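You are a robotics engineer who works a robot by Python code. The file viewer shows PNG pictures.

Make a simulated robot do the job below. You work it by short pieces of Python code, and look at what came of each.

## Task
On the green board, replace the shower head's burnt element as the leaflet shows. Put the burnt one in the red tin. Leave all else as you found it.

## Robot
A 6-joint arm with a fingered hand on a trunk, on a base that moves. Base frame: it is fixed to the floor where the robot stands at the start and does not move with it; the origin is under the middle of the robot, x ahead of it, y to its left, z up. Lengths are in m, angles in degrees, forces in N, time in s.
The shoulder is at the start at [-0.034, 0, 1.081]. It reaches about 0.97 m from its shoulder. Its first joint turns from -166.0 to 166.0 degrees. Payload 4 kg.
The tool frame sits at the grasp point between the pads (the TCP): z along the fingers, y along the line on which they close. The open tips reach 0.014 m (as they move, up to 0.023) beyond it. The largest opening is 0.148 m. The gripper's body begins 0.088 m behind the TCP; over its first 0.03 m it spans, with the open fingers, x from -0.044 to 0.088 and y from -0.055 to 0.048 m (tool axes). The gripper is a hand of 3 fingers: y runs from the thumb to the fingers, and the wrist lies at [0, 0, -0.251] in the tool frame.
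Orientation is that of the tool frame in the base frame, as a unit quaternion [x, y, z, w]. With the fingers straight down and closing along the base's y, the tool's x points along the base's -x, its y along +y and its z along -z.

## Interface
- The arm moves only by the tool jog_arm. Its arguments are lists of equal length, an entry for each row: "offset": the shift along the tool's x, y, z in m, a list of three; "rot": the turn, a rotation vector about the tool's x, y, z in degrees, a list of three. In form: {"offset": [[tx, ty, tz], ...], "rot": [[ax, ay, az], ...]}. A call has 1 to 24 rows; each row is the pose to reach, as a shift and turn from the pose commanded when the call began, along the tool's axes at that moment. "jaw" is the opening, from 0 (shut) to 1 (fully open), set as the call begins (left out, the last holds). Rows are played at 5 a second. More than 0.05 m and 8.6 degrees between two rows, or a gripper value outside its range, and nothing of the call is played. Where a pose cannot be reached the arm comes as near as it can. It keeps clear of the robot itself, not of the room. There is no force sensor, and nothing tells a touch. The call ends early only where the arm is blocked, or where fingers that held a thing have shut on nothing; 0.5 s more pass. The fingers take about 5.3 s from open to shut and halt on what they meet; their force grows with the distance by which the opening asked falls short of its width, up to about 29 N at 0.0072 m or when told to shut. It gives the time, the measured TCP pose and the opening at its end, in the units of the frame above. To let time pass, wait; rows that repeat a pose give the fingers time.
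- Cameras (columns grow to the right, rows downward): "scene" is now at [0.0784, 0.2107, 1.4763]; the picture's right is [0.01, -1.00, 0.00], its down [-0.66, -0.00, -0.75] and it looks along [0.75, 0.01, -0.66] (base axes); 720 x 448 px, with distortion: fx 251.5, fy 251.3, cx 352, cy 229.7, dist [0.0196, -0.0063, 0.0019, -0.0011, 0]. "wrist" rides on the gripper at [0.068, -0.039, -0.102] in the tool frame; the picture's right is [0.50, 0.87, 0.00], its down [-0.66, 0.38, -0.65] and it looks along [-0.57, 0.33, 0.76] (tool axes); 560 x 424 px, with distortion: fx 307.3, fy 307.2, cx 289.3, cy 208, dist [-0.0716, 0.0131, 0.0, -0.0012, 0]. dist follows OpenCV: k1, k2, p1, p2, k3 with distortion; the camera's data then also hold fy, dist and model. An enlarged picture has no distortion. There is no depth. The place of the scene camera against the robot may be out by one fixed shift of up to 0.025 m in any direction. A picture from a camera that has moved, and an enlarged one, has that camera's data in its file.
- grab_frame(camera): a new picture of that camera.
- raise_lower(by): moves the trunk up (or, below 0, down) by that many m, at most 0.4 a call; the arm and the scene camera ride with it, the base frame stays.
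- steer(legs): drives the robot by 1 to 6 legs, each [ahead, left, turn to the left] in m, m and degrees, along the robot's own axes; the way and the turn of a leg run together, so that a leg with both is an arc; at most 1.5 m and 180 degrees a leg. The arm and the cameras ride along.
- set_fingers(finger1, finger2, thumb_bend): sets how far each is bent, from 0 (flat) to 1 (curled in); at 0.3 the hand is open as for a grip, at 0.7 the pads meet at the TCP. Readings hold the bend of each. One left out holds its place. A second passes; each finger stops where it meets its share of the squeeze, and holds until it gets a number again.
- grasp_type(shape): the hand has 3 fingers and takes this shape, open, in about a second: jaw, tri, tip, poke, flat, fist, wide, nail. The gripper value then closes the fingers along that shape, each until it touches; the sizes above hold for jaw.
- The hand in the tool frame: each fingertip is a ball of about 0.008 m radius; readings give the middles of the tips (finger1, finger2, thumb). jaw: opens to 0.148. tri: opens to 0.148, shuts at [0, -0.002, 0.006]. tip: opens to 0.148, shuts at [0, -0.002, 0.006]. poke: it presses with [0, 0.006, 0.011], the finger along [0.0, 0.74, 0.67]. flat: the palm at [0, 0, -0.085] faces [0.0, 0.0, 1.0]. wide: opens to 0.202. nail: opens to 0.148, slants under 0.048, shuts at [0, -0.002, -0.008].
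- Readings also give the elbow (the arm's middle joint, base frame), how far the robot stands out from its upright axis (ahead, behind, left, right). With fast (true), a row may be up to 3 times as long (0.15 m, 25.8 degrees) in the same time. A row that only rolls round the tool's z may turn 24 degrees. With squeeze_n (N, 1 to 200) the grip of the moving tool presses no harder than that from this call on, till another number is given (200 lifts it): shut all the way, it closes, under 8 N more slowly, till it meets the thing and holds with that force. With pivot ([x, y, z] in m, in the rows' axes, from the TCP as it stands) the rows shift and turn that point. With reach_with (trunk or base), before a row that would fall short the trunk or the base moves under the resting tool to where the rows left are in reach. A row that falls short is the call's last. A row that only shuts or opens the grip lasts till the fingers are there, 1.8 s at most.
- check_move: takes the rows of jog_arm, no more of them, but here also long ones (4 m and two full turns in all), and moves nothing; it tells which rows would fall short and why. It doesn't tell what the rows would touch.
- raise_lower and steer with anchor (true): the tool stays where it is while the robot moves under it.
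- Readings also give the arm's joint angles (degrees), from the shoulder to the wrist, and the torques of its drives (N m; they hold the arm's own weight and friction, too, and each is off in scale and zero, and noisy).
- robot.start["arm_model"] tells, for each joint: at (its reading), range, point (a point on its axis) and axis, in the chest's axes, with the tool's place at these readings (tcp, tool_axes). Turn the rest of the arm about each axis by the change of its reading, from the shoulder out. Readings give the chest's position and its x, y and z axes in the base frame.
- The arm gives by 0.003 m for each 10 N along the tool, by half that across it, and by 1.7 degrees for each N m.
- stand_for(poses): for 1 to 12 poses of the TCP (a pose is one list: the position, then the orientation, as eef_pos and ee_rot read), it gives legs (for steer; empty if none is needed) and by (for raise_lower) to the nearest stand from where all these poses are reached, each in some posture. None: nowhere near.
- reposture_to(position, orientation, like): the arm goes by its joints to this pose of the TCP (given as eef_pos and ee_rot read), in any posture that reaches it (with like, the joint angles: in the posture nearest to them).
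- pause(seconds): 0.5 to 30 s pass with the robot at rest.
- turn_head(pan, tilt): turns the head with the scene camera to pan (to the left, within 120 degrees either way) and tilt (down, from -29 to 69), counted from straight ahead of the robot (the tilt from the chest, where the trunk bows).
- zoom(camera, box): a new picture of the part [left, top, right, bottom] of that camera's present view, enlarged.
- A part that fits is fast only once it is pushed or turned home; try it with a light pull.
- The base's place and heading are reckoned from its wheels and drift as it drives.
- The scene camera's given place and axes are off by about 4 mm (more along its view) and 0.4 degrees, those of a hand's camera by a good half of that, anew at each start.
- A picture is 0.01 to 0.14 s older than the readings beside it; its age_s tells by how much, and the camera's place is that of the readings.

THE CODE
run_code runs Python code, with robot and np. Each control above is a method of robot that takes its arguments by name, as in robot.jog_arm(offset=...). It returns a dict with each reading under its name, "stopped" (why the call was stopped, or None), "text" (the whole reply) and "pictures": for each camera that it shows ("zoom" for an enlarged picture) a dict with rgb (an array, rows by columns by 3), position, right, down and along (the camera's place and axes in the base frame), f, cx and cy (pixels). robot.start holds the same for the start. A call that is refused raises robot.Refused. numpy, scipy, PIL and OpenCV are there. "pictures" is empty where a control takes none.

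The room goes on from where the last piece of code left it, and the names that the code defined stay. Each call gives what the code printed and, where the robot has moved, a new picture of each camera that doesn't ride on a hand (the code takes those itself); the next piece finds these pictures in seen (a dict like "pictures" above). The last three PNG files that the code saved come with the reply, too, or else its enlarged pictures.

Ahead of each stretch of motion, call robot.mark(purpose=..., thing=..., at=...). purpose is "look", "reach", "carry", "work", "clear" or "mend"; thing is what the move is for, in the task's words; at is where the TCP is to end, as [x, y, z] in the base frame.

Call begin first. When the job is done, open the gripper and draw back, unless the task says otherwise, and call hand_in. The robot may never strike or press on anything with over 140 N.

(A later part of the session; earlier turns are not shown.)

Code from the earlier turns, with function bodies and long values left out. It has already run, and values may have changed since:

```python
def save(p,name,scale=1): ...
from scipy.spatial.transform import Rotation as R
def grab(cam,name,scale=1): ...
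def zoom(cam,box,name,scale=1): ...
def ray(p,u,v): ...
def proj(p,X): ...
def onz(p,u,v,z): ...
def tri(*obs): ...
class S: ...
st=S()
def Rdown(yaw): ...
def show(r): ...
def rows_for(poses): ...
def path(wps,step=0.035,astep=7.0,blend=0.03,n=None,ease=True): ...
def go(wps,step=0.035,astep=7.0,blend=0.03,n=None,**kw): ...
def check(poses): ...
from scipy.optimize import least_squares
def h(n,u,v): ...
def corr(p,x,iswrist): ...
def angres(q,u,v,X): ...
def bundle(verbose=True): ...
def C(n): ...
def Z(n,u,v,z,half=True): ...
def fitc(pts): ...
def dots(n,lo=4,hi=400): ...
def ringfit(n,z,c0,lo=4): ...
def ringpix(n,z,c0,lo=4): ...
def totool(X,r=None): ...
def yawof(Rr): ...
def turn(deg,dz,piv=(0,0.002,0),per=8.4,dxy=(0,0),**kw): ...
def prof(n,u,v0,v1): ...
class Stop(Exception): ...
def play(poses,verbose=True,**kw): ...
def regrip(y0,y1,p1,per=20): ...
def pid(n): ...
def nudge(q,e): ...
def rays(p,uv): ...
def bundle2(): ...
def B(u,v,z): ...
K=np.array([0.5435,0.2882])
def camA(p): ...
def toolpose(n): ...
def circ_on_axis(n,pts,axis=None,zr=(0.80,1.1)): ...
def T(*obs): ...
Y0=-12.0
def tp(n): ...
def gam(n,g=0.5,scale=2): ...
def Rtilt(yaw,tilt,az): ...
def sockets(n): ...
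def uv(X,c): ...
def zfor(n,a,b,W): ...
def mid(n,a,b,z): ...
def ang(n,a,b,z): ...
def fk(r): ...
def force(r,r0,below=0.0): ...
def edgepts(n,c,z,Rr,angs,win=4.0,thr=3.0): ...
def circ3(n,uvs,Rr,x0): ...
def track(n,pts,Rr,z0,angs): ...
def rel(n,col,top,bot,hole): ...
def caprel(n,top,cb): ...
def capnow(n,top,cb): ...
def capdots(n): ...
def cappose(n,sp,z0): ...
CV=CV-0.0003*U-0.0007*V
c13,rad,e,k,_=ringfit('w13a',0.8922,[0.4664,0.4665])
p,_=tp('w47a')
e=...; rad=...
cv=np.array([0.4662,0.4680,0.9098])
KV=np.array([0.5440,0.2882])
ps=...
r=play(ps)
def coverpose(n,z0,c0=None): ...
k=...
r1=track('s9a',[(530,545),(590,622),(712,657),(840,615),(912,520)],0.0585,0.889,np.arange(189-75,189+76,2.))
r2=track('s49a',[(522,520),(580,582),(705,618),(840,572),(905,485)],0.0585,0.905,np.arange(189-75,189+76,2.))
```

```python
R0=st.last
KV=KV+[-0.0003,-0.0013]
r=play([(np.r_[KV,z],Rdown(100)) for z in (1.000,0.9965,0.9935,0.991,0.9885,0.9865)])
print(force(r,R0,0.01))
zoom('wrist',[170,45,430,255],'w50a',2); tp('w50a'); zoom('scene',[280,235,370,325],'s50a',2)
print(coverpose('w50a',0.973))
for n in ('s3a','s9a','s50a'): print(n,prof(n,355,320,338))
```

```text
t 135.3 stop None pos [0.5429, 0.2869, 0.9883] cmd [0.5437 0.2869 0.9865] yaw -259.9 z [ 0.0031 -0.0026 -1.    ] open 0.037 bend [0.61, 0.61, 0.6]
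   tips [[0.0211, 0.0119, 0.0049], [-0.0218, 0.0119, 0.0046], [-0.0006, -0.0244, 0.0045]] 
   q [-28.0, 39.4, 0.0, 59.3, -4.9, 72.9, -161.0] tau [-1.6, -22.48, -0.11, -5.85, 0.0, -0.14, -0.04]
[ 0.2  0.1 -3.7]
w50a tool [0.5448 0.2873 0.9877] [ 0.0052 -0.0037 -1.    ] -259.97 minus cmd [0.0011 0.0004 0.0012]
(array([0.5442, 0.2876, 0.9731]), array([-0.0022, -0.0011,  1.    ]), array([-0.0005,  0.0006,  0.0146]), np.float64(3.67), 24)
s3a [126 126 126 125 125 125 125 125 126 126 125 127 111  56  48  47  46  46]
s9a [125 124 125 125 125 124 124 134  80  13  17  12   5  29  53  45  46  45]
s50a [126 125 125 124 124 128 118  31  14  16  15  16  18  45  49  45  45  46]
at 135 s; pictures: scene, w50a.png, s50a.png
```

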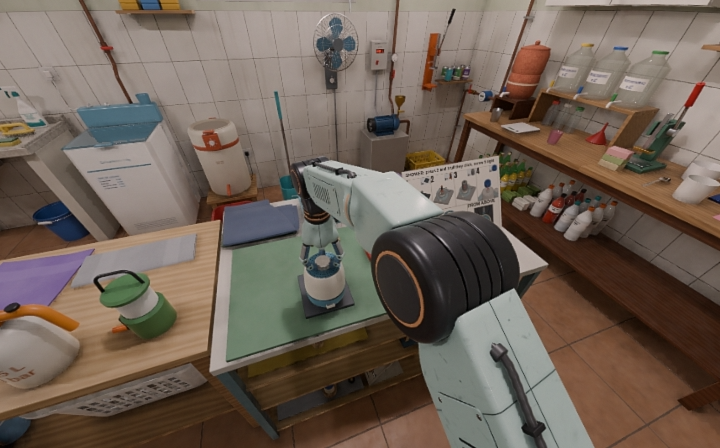

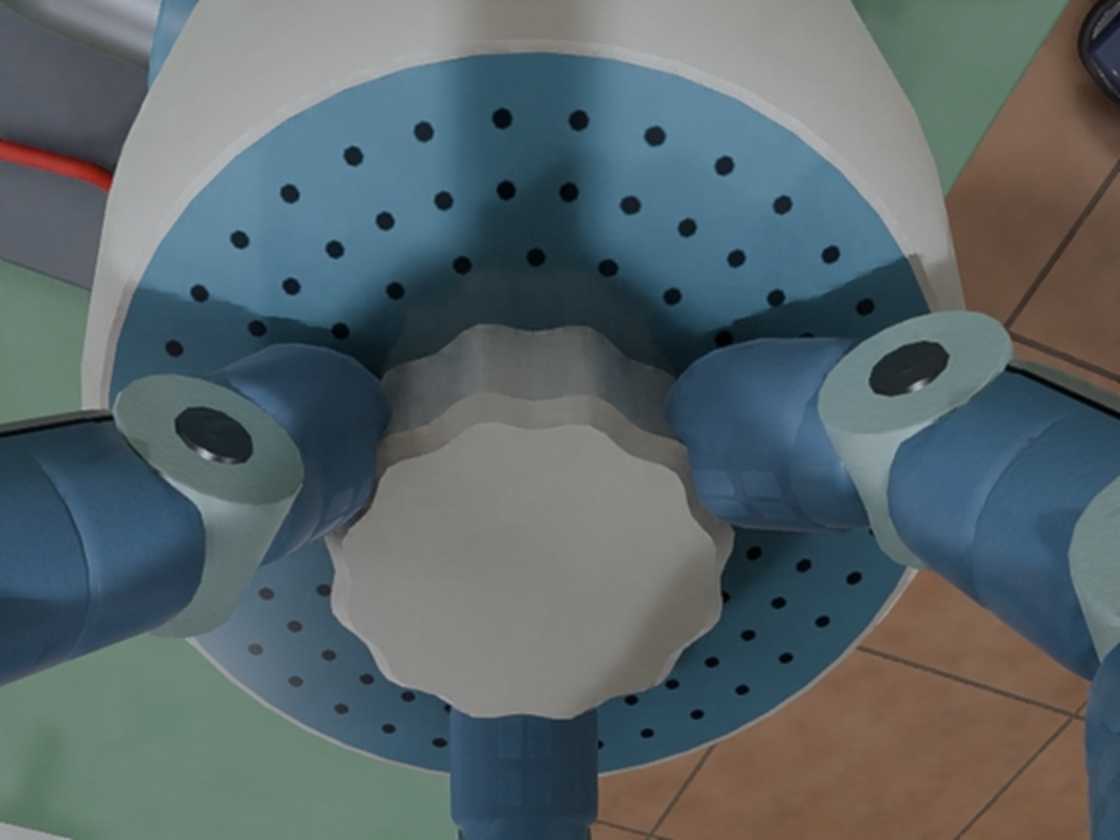

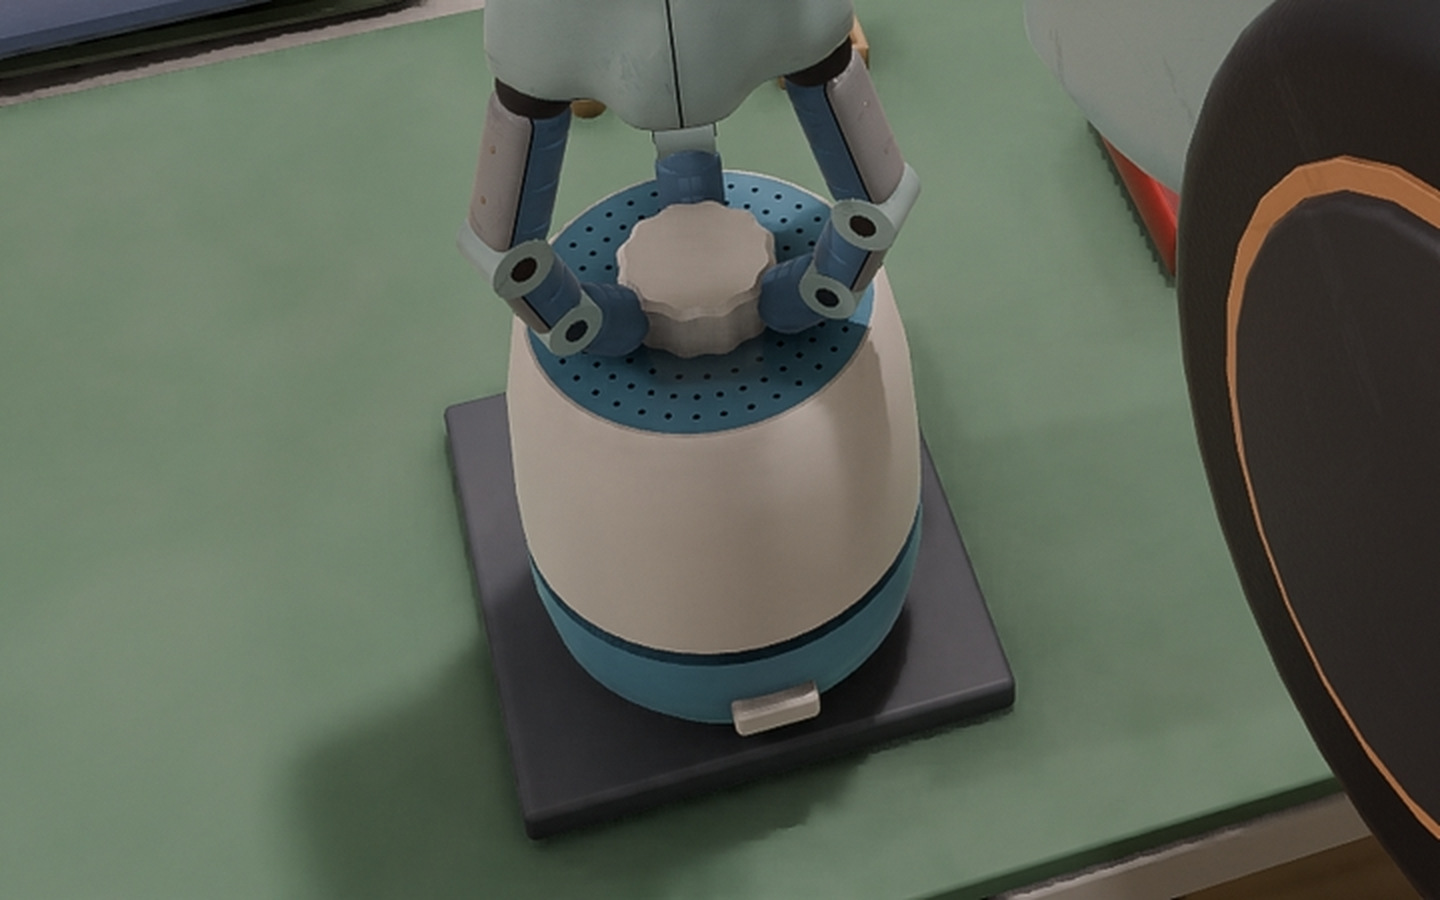

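```python
robot.mark(purpose='work',thing="shower head's cover",at=[K[0],K[1],0.982])
r=turn(-324,-0.0023,piv=(-0.0005,0.0005,0),per=13.6)
print(force(r,R0,0.01))
zoom('wrist',[170,45,430,255],'w51a',2); tp('w51a'); zoom('scene',[280,235,370,325],'s51a',2)
print(coverpose('w51a',0.971))
for n in ('s3a','s8a','s50a','s51a'): print(n,prof(n,355,320,338))
```

```text
t 140.5 stop None pos [0.5436, 0.2878, 0.9851] cmd [0.5438 0.2873 0.9842] yaw -223.9 z [ 0.0052  0.0022 -1.    ] open 0.0371 bend [0.61, 0.61, 0.6]
   tips [[0.0211, 0.0119, 0.0049], [-0.0218, 0.0119, 0.0046], [-0.0006, -0.0244, 0.0045]] 
   q [-27.8, 39.5, 0.0, 59.7, -4.7, 72.2, 162.8] tau [-1.6, -23.76, -0.21, -7.99, -0.19, -0.72, -0.02]
[ 2.7  0.9 -1.3]
w51a tool [0.545  0.2874 0.9846] [ 0.0055  0.0007 -1.    ] -223.89 minus cmd [0.0012 0.0001 0.0004]
(array([0.5442, 0.2872, 0.97  ]), array([ 0.0001, -0.0003,  1.    ]), array([-0.0005,  0.0007,  0.0146]), np.float64(-0.2), 25)
s3a [126 126 126 125 125 125 125 125 126 126 125 127 111  56  48  47  46  46]
s8a [126 125 125 125 126 125 125 124 124 131 109  27  10  40  53  45  45  46]
s50a [126 125 125 124 124 128 118  31  14  16  15  16  18  45  49  45  45  46]
s51a [126 126 125 125 125 126 126 125 138  67  12  15  23  55  46  46  46  46]
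at 140 s; pictures: scene, w51a.png, s51a.png
```

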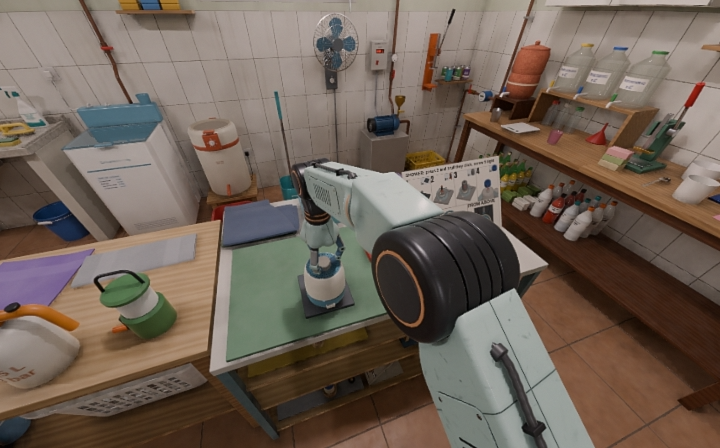

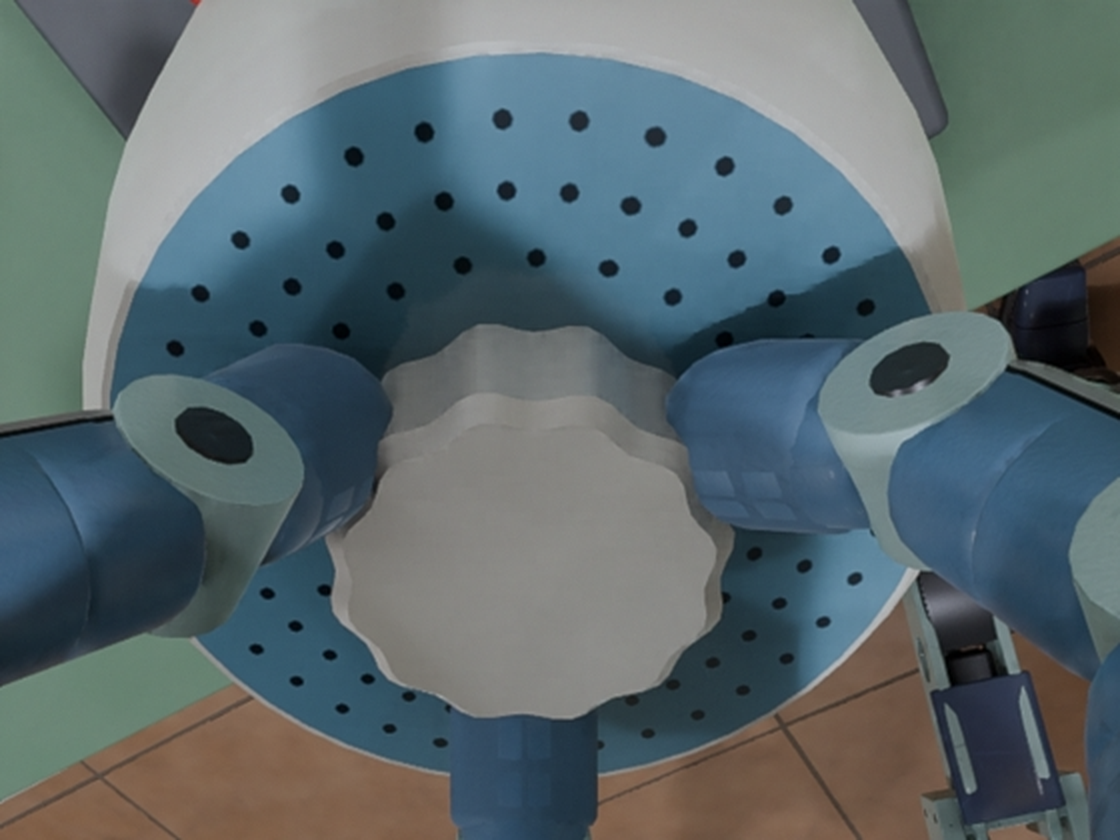

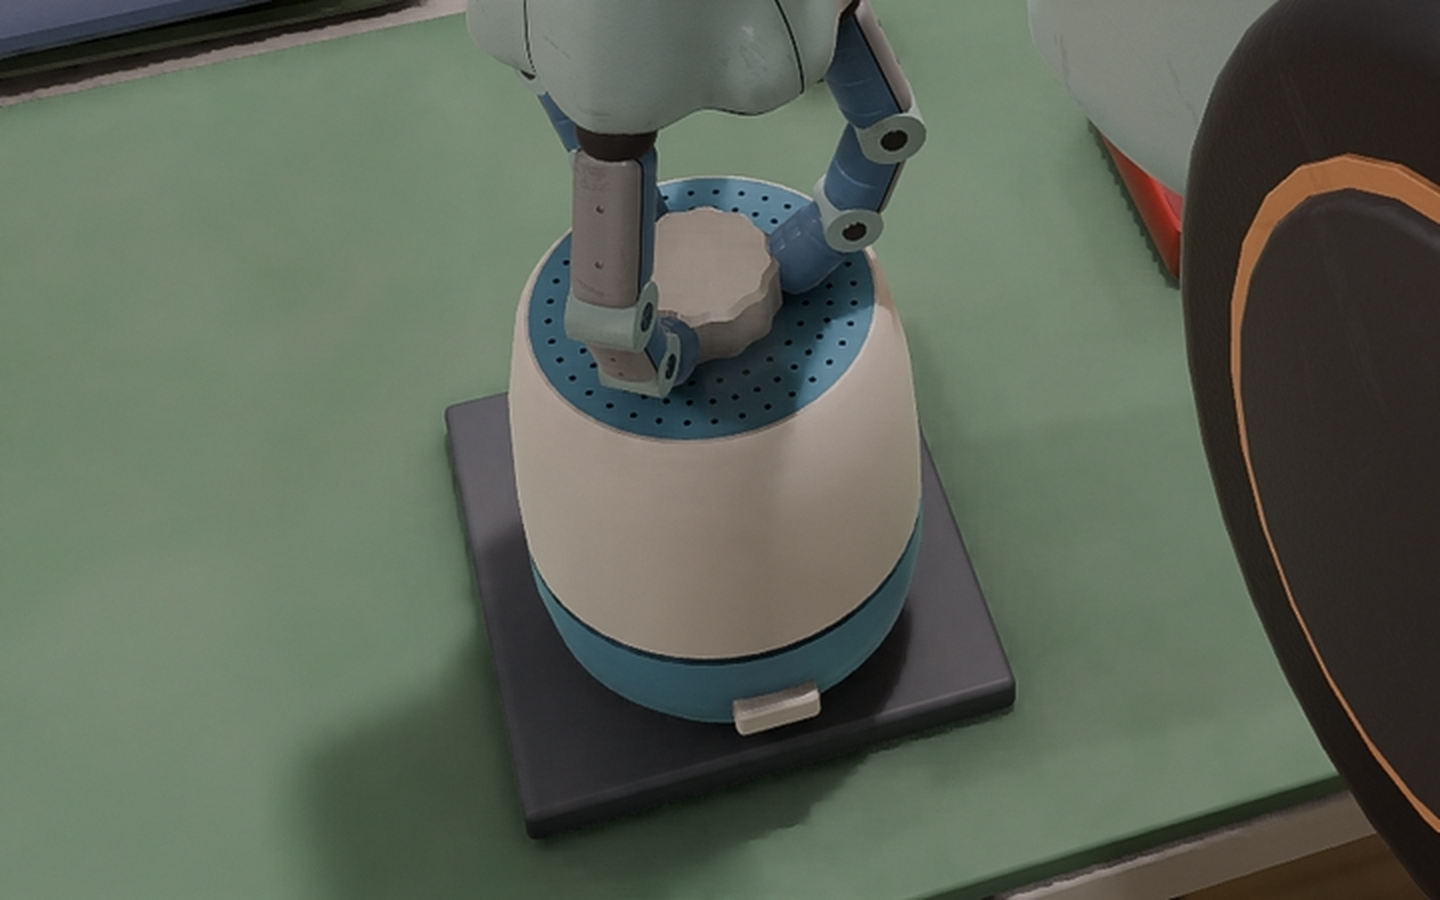

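```python
def regrip(y0,y1,p1,up=0.0025,per=20):
    p0=st.p.copy()
    r=play([(p0+[0,0,up*k],st.R) for k in (0.2,0.4,0.7,1)],jaw=0.39)
    assert r['opening']>0.052
    n=int(np.ceil(abs(y1-y0)/per)); p0=st.p.copy(); p1=np.array(p1)
    r=play([(p0+(p1-p0)*(i/n)**2,Rdown(y0+(y1-y0)*i/n)) for i in range(1,n+1)],fast=True,jaw=0.39)
    return play([(st.p,st.R)],jaw=0.0)
r=regrip(-224,76,[0.5436,0.2874,0.9858])
zoom('wrist',[170,45,430,255],'w52a'); X,ax,t,ph,k=coverpose('w52a',0.970); print(X,t,ph,force(r,R0,0.01))
r=turn(-300,-0.0028,piv=(t[0],t[1],0),per=13.7)
print(force(r,R0,0.01))
zoom('wrist',[170,45,430,255],'w53a',2); tp('w53a'); zoom('scene',[280,235,370,325],'s53a',2)
print(coverpose('w53a',0.968))
for n in ('s3a','s4a','s8a','s51a','s53a'): print(n,prof(n,355,320,338))
```

```text
t 142.2 stop None pos [0.5433, 0.2867, 0.9858] cmd [0.5438 0.2873 0.9867] yaw -223.7 z [ 0.0026  0.0011 -1.    ] open 0.0577 bend [0.54, 0.54, 0.55]
   tips [[0.0324, 0.0187, 0.0054], [-0.0315, 0.0192, 0.0063], [0.0002, -0.037, 0.0067]] 
   q [-27.8, 39.3, 0.0, 59.7, -4.6, 72.3, 162.6] tau [-2.08, -24.15, -0.1, -6.53, -0.07, -0.13, 0.0]
t 145.7 stop None pos [0.5431, 0.2865, 0.9855] cmd [0.5436 0.2874 0.9858] yaw 76.4 z [ 0.0031  0.0025 -1.    ] open 0.0575 bend [0.54, 0.54, 0.55]
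   tips [[0.031, 0.0187, 0.0067], [-0.0315, 0.0192, 0.0063], [0.0002, -0.037, 0.0067]] 
   q [-27.8, 39.3, 0.0, 59.9, -4.7, 72.2, -137.5] tau [-1.7, -24.2, -0.25, -6.75, -0.09, -0.08, 0.02]
t 147.2 stop None pos [0.5446, 0.2872, 0.9856] cmd [0.5436 0.2874 0.9858] yaw 76.0 z [ 0.0044  0.0009 -1.    ] open 0.0341 bend [0.61, 0.6, 0.61]
   tips [[0.0217, 0.0126, 0.0058], [-0.0224, 0.0136, 0.006], [-0.0005, -0.0242, 0.0065]] 
   q [-27.8, 39.3, 0.0, 59.9, -4.7, 72.1, -137.2] tau [-2.4, -24.22, -0.23, -6.5, 0.17, 0.31, -0.02]
[0.5428 0.2869 0.9707] [-0.0002  0.0017  0.015 ] -0.28 [-1.7  0.1 -0.4]
t 152.0 stop None pos [0.5435, 0.2887, 0.9824] cmd [0.5433 0.2891 0.983 ] yaw -224.0 z [ 0.0034  0.003  -1.    ] open 0.0349 bend [0.61, 0.61, 0.61]
   tips [[0.0217, 0.0126, 0.0058], [-0.022, 0.0132, 0.0051], [0.0004, -0.0228, 0.0041]] 
   q [-27.9, 39.7, 0.0, 59.7, -4.6, 72.1, 163.1] tau [-3.2, -23.24, -0.22, -6.4, 0.54, 0.75, -0.02]
[-3.6  0.7 -0.7]
w53a tool [0.5452 0.2891 0.9821] [ 0.0049  0.0019 -1.    ] -224.1 minus cmd [ 0.0019 -0.0001 -0.0009]
(array([0.5441, 0.2879, 0.9674]), array([-0.0021, -0.0001,  1.    ]), array([0.    , 0.0017, 0.0146]), np.float64(0.2), 25)
s3a [126 126 126 125 125 125 125 125 126 126 125 127 111  56  48  47  46  46]
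s4a [126 125 125 125 125 125 126 126 125 125 129 121  42  51  48  46  46  45]
s8a [126 125 125 125 126 125 125 124 124 131 109  27  10  40  53  45  45  46]
s51a [126 126 125 125 125 126 126 125 138  67  12  15  23  55  46  46  46  46]
s53a [126 126 126 125 126 126 125 125 125 125 123 136  93  30  59  46  44  45]
at 152 s; pictures: scene, w52a.png, w53a.png, s53a.png
```

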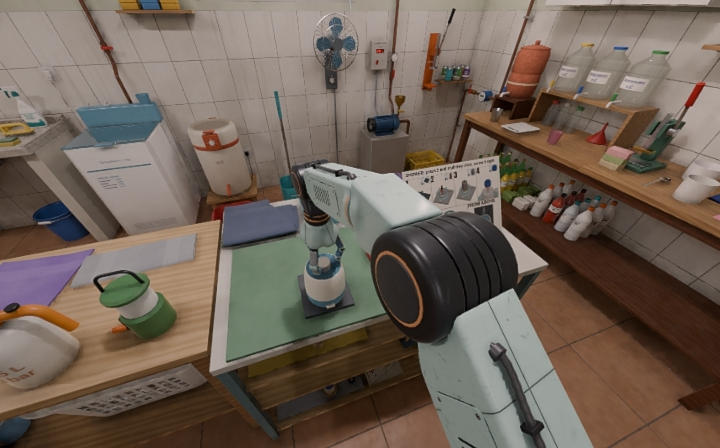

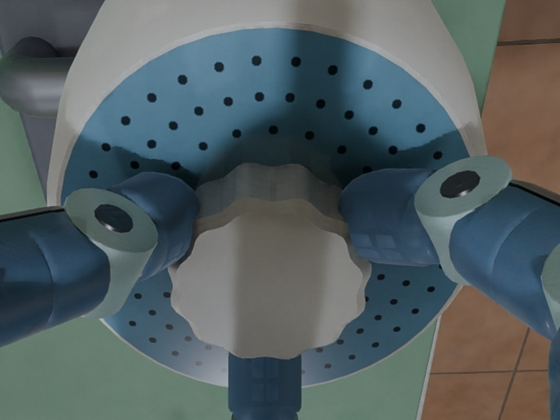

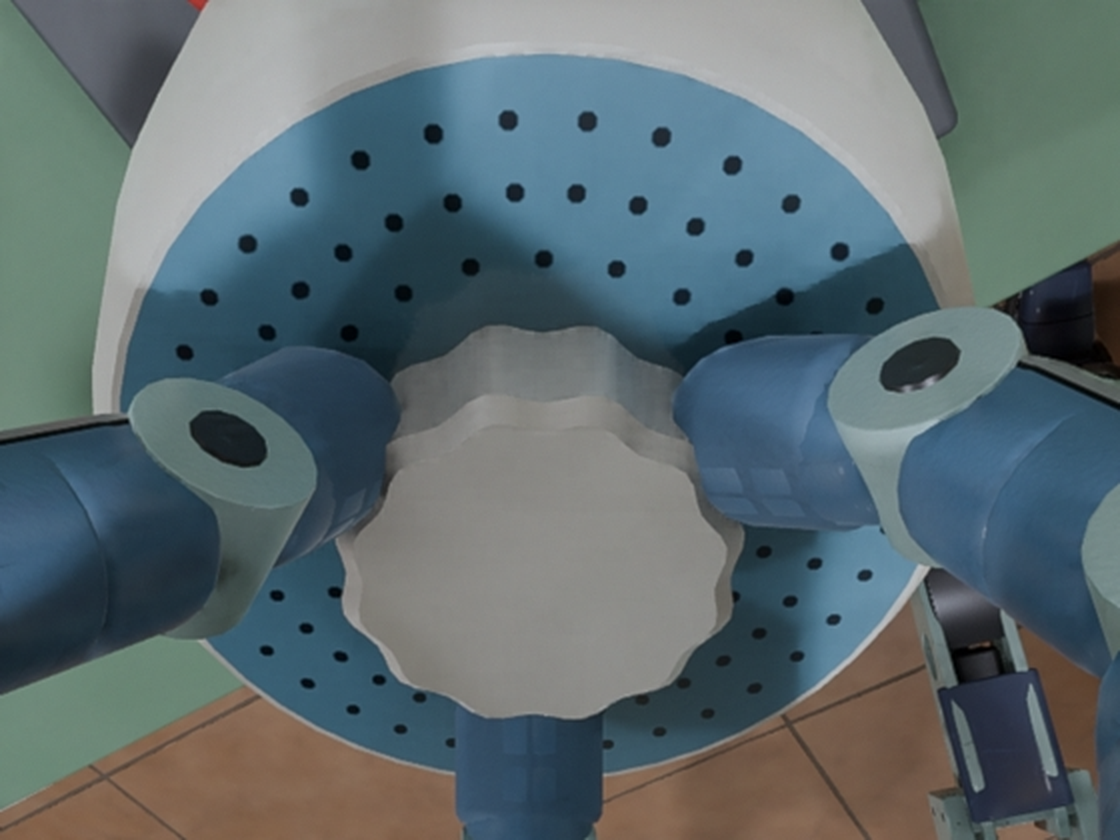

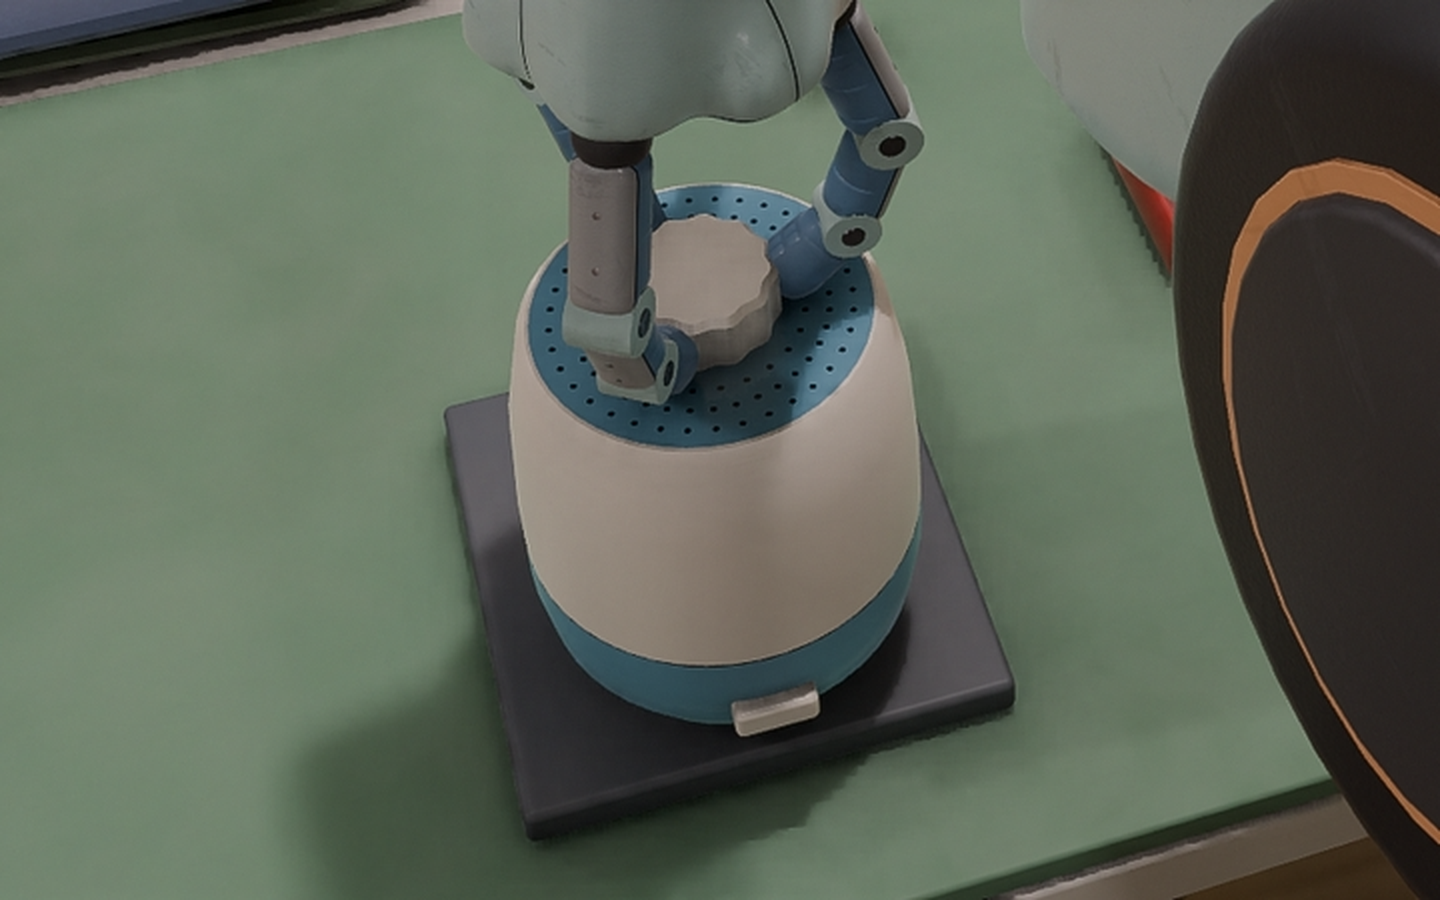

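```python
r=regrip(-224,-74,[0.5428,0.2874,0.9836],up=0.0018)
zoom('wrist',[170,45,430,255],'w54a'); X,ax,t,ph,k=coverpose('w54a',0.968); print(X,t,ph,force(r,R0,0.01))
PV=(t[0],t[1]-0.0005,0)
r=turn(-88,-0.001,piv=PV,per=8.2)
print(force(r,R0,0.01))
zoom('wrist',[170,45,430,255],'w55a',2); tp('w55a'); zoom('scene',[280,235,370,325],'s55a',2)
print(coverpose('w55a',0.967))
for n in ('s3a','s53a','s55a'): print(n,prof(n,355,320,338))
```

```text
t 153.7 stop None pos [0.5427, 0.2904, 0.9846] cmd [0.5433 0.2891 0.9848] yaw -223.8 z [ 0.0026  0.0011 -1.    ] open 0.0578 bend [0.54, 0.54, 0.54]
   tips [[0.0327, 0.0193, 0.006], [-0.0324, 0.0179, 0.0058], [0.0004, -0.0373, 0.0063]] 
   q [-28.1, 39.6, 0.0, 59.6, -4.7, 72.4, 163.0] tau [-1.93, -23.7, -0.11, -6.92, -0.04, -0.02, -0.03]
t 155.7 stop None pos [0.5436, 0.2887, 0.9834] cmd [0.5428 0.2874 0.9836] yaw -73.7 z [ 0.0036  0.0048 -1.    ] open 0.0578 bend [0.54, 0.54, 0.54]
   tips [[0.0333, 0.0187, 0.0058], [-0.0324, 0.0179, 0.0058], [0.0004, -0.0373, 0.0063]] 
   q [-27.8, 39.5, 0.0, 59.9, -4.5, 72.0, 12.6] tau [-1.83, -23.27, -0.11, -7.02, 0.02, 0.13, 0.02]
t 157.4 stop None pos [0.5427, 0.2881, 0.9823] cmd [0.5428 0.2874 0.9836] yaw -74.0 z [ 0.0008  0.0044 -1.    ] open 0.036 bend [0.61, 0.61, 0.6]
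   tips [[0.0214, 0.0135, 0.0049], [-0.0215, 0.0134, 0.0054], [0.0002, -0.0252, 0.0053]] 
   q [-27.8, 39.5, 0.0, 60.0, -4.5, 72.0, 12.9] tau [-1.8, -24.43, -0.22, -7.8, -0.04, -0.12, -0.03]
[0.543  0.2879 0.968 ] [-0.0002  0.0002  0.0152] 0.28 [0.4 0.2 0.2]
t 160.0 stop None pos [0.5423, 0.2876, 0.9821] cmd [0.5428 0.2869 0.9826] yaw -161.7 z [-0.0029  0.0056 -1.    ] open 0.0358 bend [0.61, 0.61, 0.6]
   tips [[0.0224, 0.0109, 0.0048], [-0.0206, 0.0133, 0.0047], [0.0002, -0.0252, 0.0053]] 
   q [-27.7, 39.6, 0.0, 60.0, -4.3, 72.1, 100.4] tau [-1.33, -24.31, -0.13, -6.82, -0.07, -0.29, 0.18]
[ 0.8  0.  -1.2]
w55a tool [0.5428 0.2874 0.9817] [-0.0005  0.0061 -1.    ] -161.67 minus cmd [ 0.      0.0006 -0.0009]
(array([0.5432, 0.2876, 0.9667]), array([-0.0017, -0.0008,  1.    ]), array([0.0004, 0.    , 0.0149]), np.float64(-4.27), 26)
s3a [126 126 126 125 125 125 125 125 126 126 125 127 111  56  48  47  46  46]
s53a [126 126 126 125 126 126 125 125 125 125 123 136  93  30  59  46  44  45]
s55a [125 125 125 125 125 125 125 126 126 125 124 130 107  50  50  46  46  45]
at 160 s; pictures: scene, w54a.png, w55a.png, s55a.png
```

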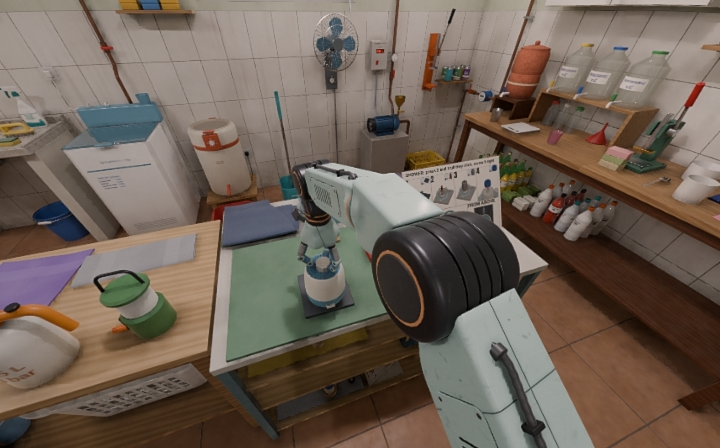

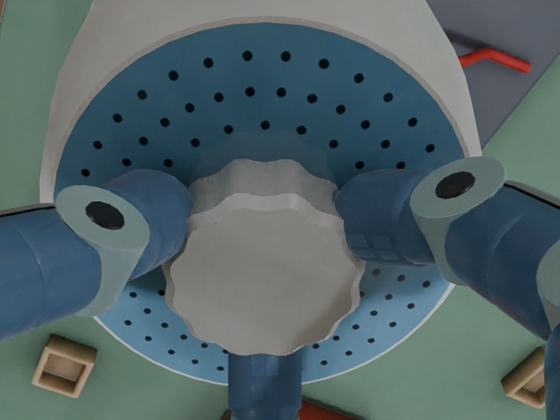

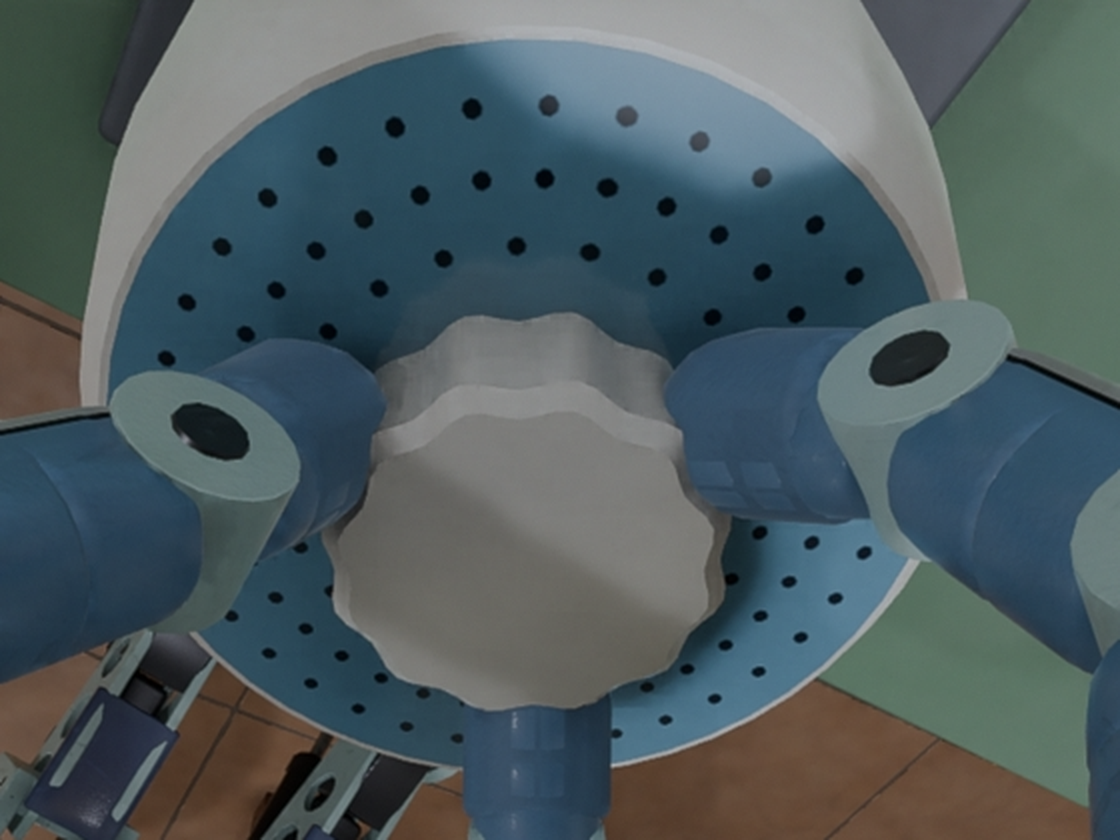

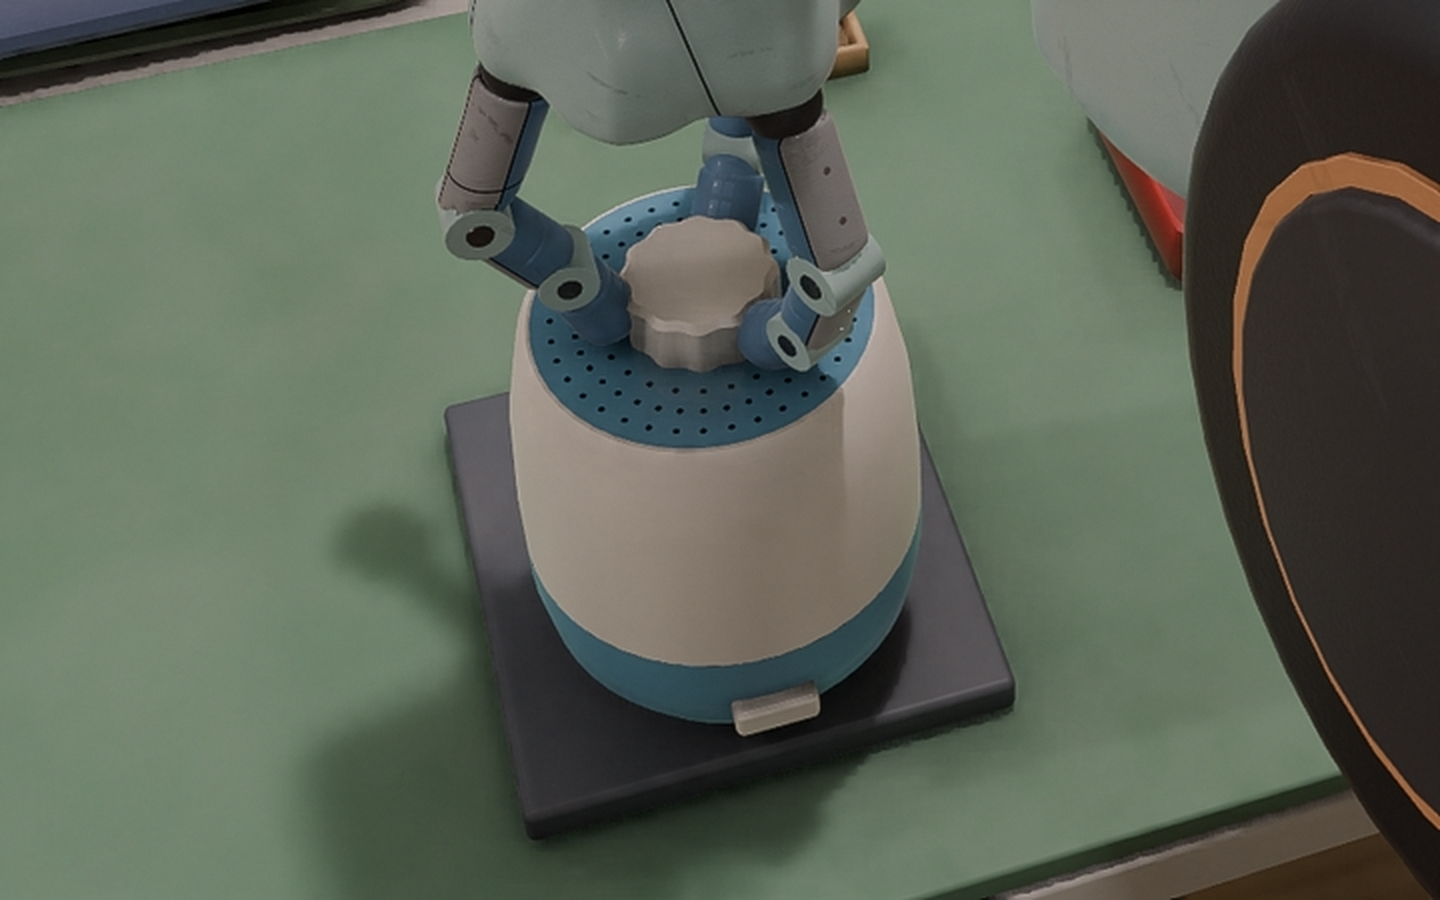

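```python
r=turn(-14,-0.0001,piv=(0.0002,-0.0002,0),per=3.6)
print(force(r,R0,0.01))
zoom('wrist',[170,45,430,255],'w56a',2); tp('w56a'); zoom('scene',[280,235,370,325],'s56a',2)
print(coverpose('w56a',0.967))
for n in ('s3a','s55a','s56a'): print(n,prof(n,355,320,338))
```

```text
t 161.7 stop None pos [0.5422, 0.2874, 0.9823] cmd [0.5428 0.2869 0.9825] yaw -175.2 z [-0.0002  0.004  -1.    ] open 0.0358 bend [0.61, 0.62, 0.6]
   tips [[0.0224, 0.0109, 0.0048], [-0.0206, 0.0129, 0.0052], [0.0002, -0.0252, 0.0053]] 
   q [-27.7, 39.5, 0.0, 60.1, -4.3, 72.1, 113.9] tau [-0.47, -27.32, -0.25, -8.07, -0.19, 0.3, 0.31]
[-0.6 -1.9  4. ]
w56a tool [0.5435 0.2884 0.9819] [-0.0005  0.0049 -1.    ] -175.23 minus cmd [ 0.0008  0.0015 -0.0006]
(array([0.544 , 0.2887, 0.9668]), array([-0.0011, -0.0011,  1.    ]), array([ 0.0005, -0.0002,  0.0151]), np.float64(2.81), 26)
s3a [126 126 126 125 125 125 125 125 126 126 125 127 111  56  48  47  46  46]
s55a [125 125 125 125 125 125 125 126 126 125 124 130 107  50  50  46  46  45]
s56a [126 126 126 125 126 126 125 125 125 125 125 123 129  82  44  48  47  46]
at 162 s; pictures: scene, w56a.png, s56a.png
```

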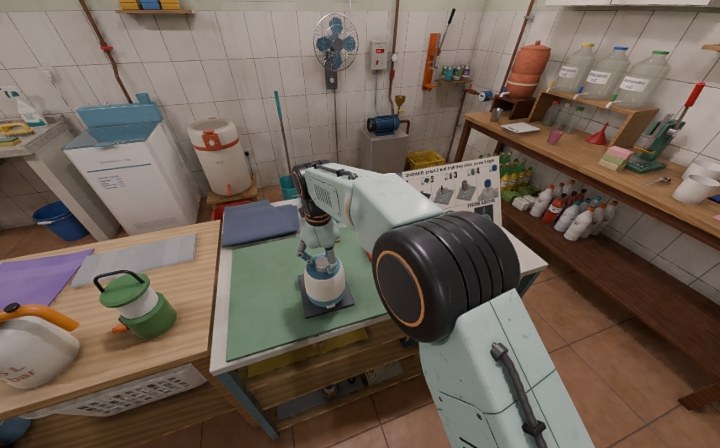

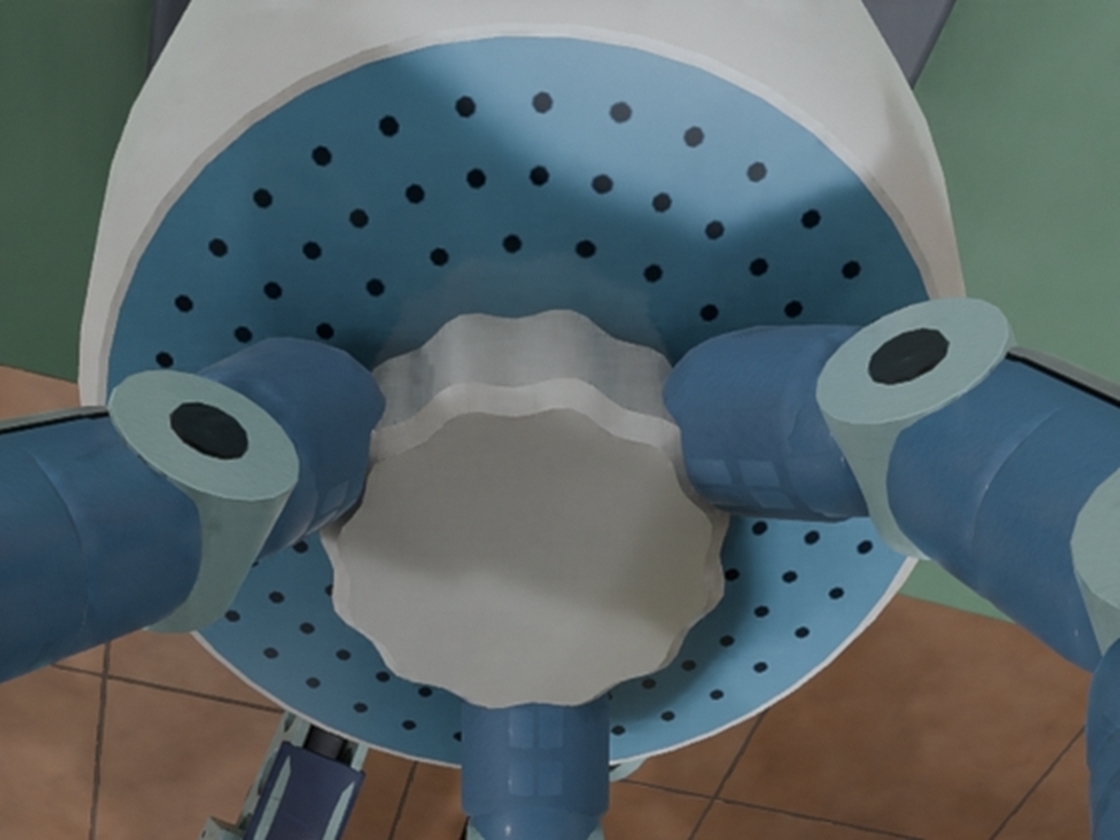

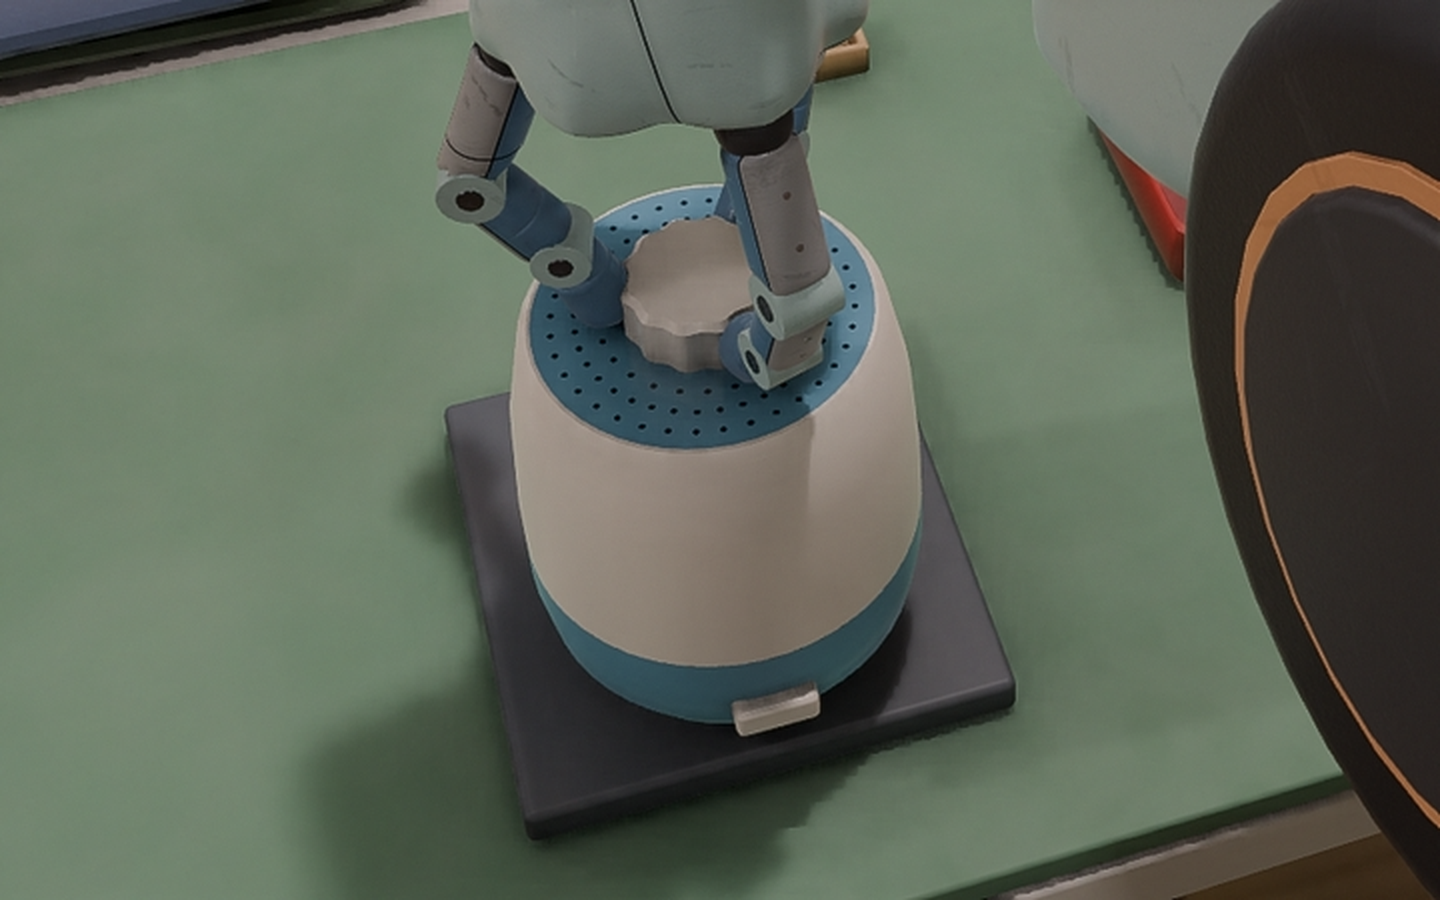

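```python
r=turn(-6,-0.0006,piv=(0.0002,-0.0002,0),per=3.1)
print(force(r,R0,0.01))
zoom('wrist',[170,45,430,255],'w57a',2); tp('w57a'); zoom('scene',[280,235,370,325],'s57a',2)
print(coverpose('w57a',0.967))
for n in ('s3a','s56a','s57a'): print(n,prof(n,355,320,338))
```

```text
t 162.7 stop None pos [0.5422, 0.2873, 0.9826] cmd [0.5427 0.2869 0.9819] yaw -180.7 z [ 0. -0. -1.] open 0.0359 bend [0.61, 0.62, 0.6]
   tips [[0.0246, 0.0095, 0.0044], [-0.0184, 0.0149, 0.0054], [0.0002, -0.0252, 0.0053]] 
   q [-27.9, 39.4, 0.0, 60.2, -4.6, 71.9, 119.6] tau [-0.58, -25.87, -0.17, -9.33, -0.08, -1.11, 0.65]
[4.1 1.1 1.3]
w57a tool [0.5422 0.2885 0.981 ] [ 0.0016  0.0012 -1.    ] -180.61 minus cmd [-0.0006  0.0016 -0.0009]
(array([0.5435, 0.2887, 0.966 ]), array([-0.0005,  0.0002,  1.    ]), array([ 0.0013, -0.0001,  0.0151]), np.float64(2.66), 25)
s3a [126 126 126 125 125 125 125 125 126 126 125 127 111  56  48  47  46  46]
s56a [126 126 126 125 126 126 125 125 125 125 125 123 129  82  44  48  47  46]
s57a [126 125 125 125 125 125 124 125 125 125 123 128 102  44  48  45  44  45]
at 163 s; pictures: scene, w57a.png, s57a.png
```

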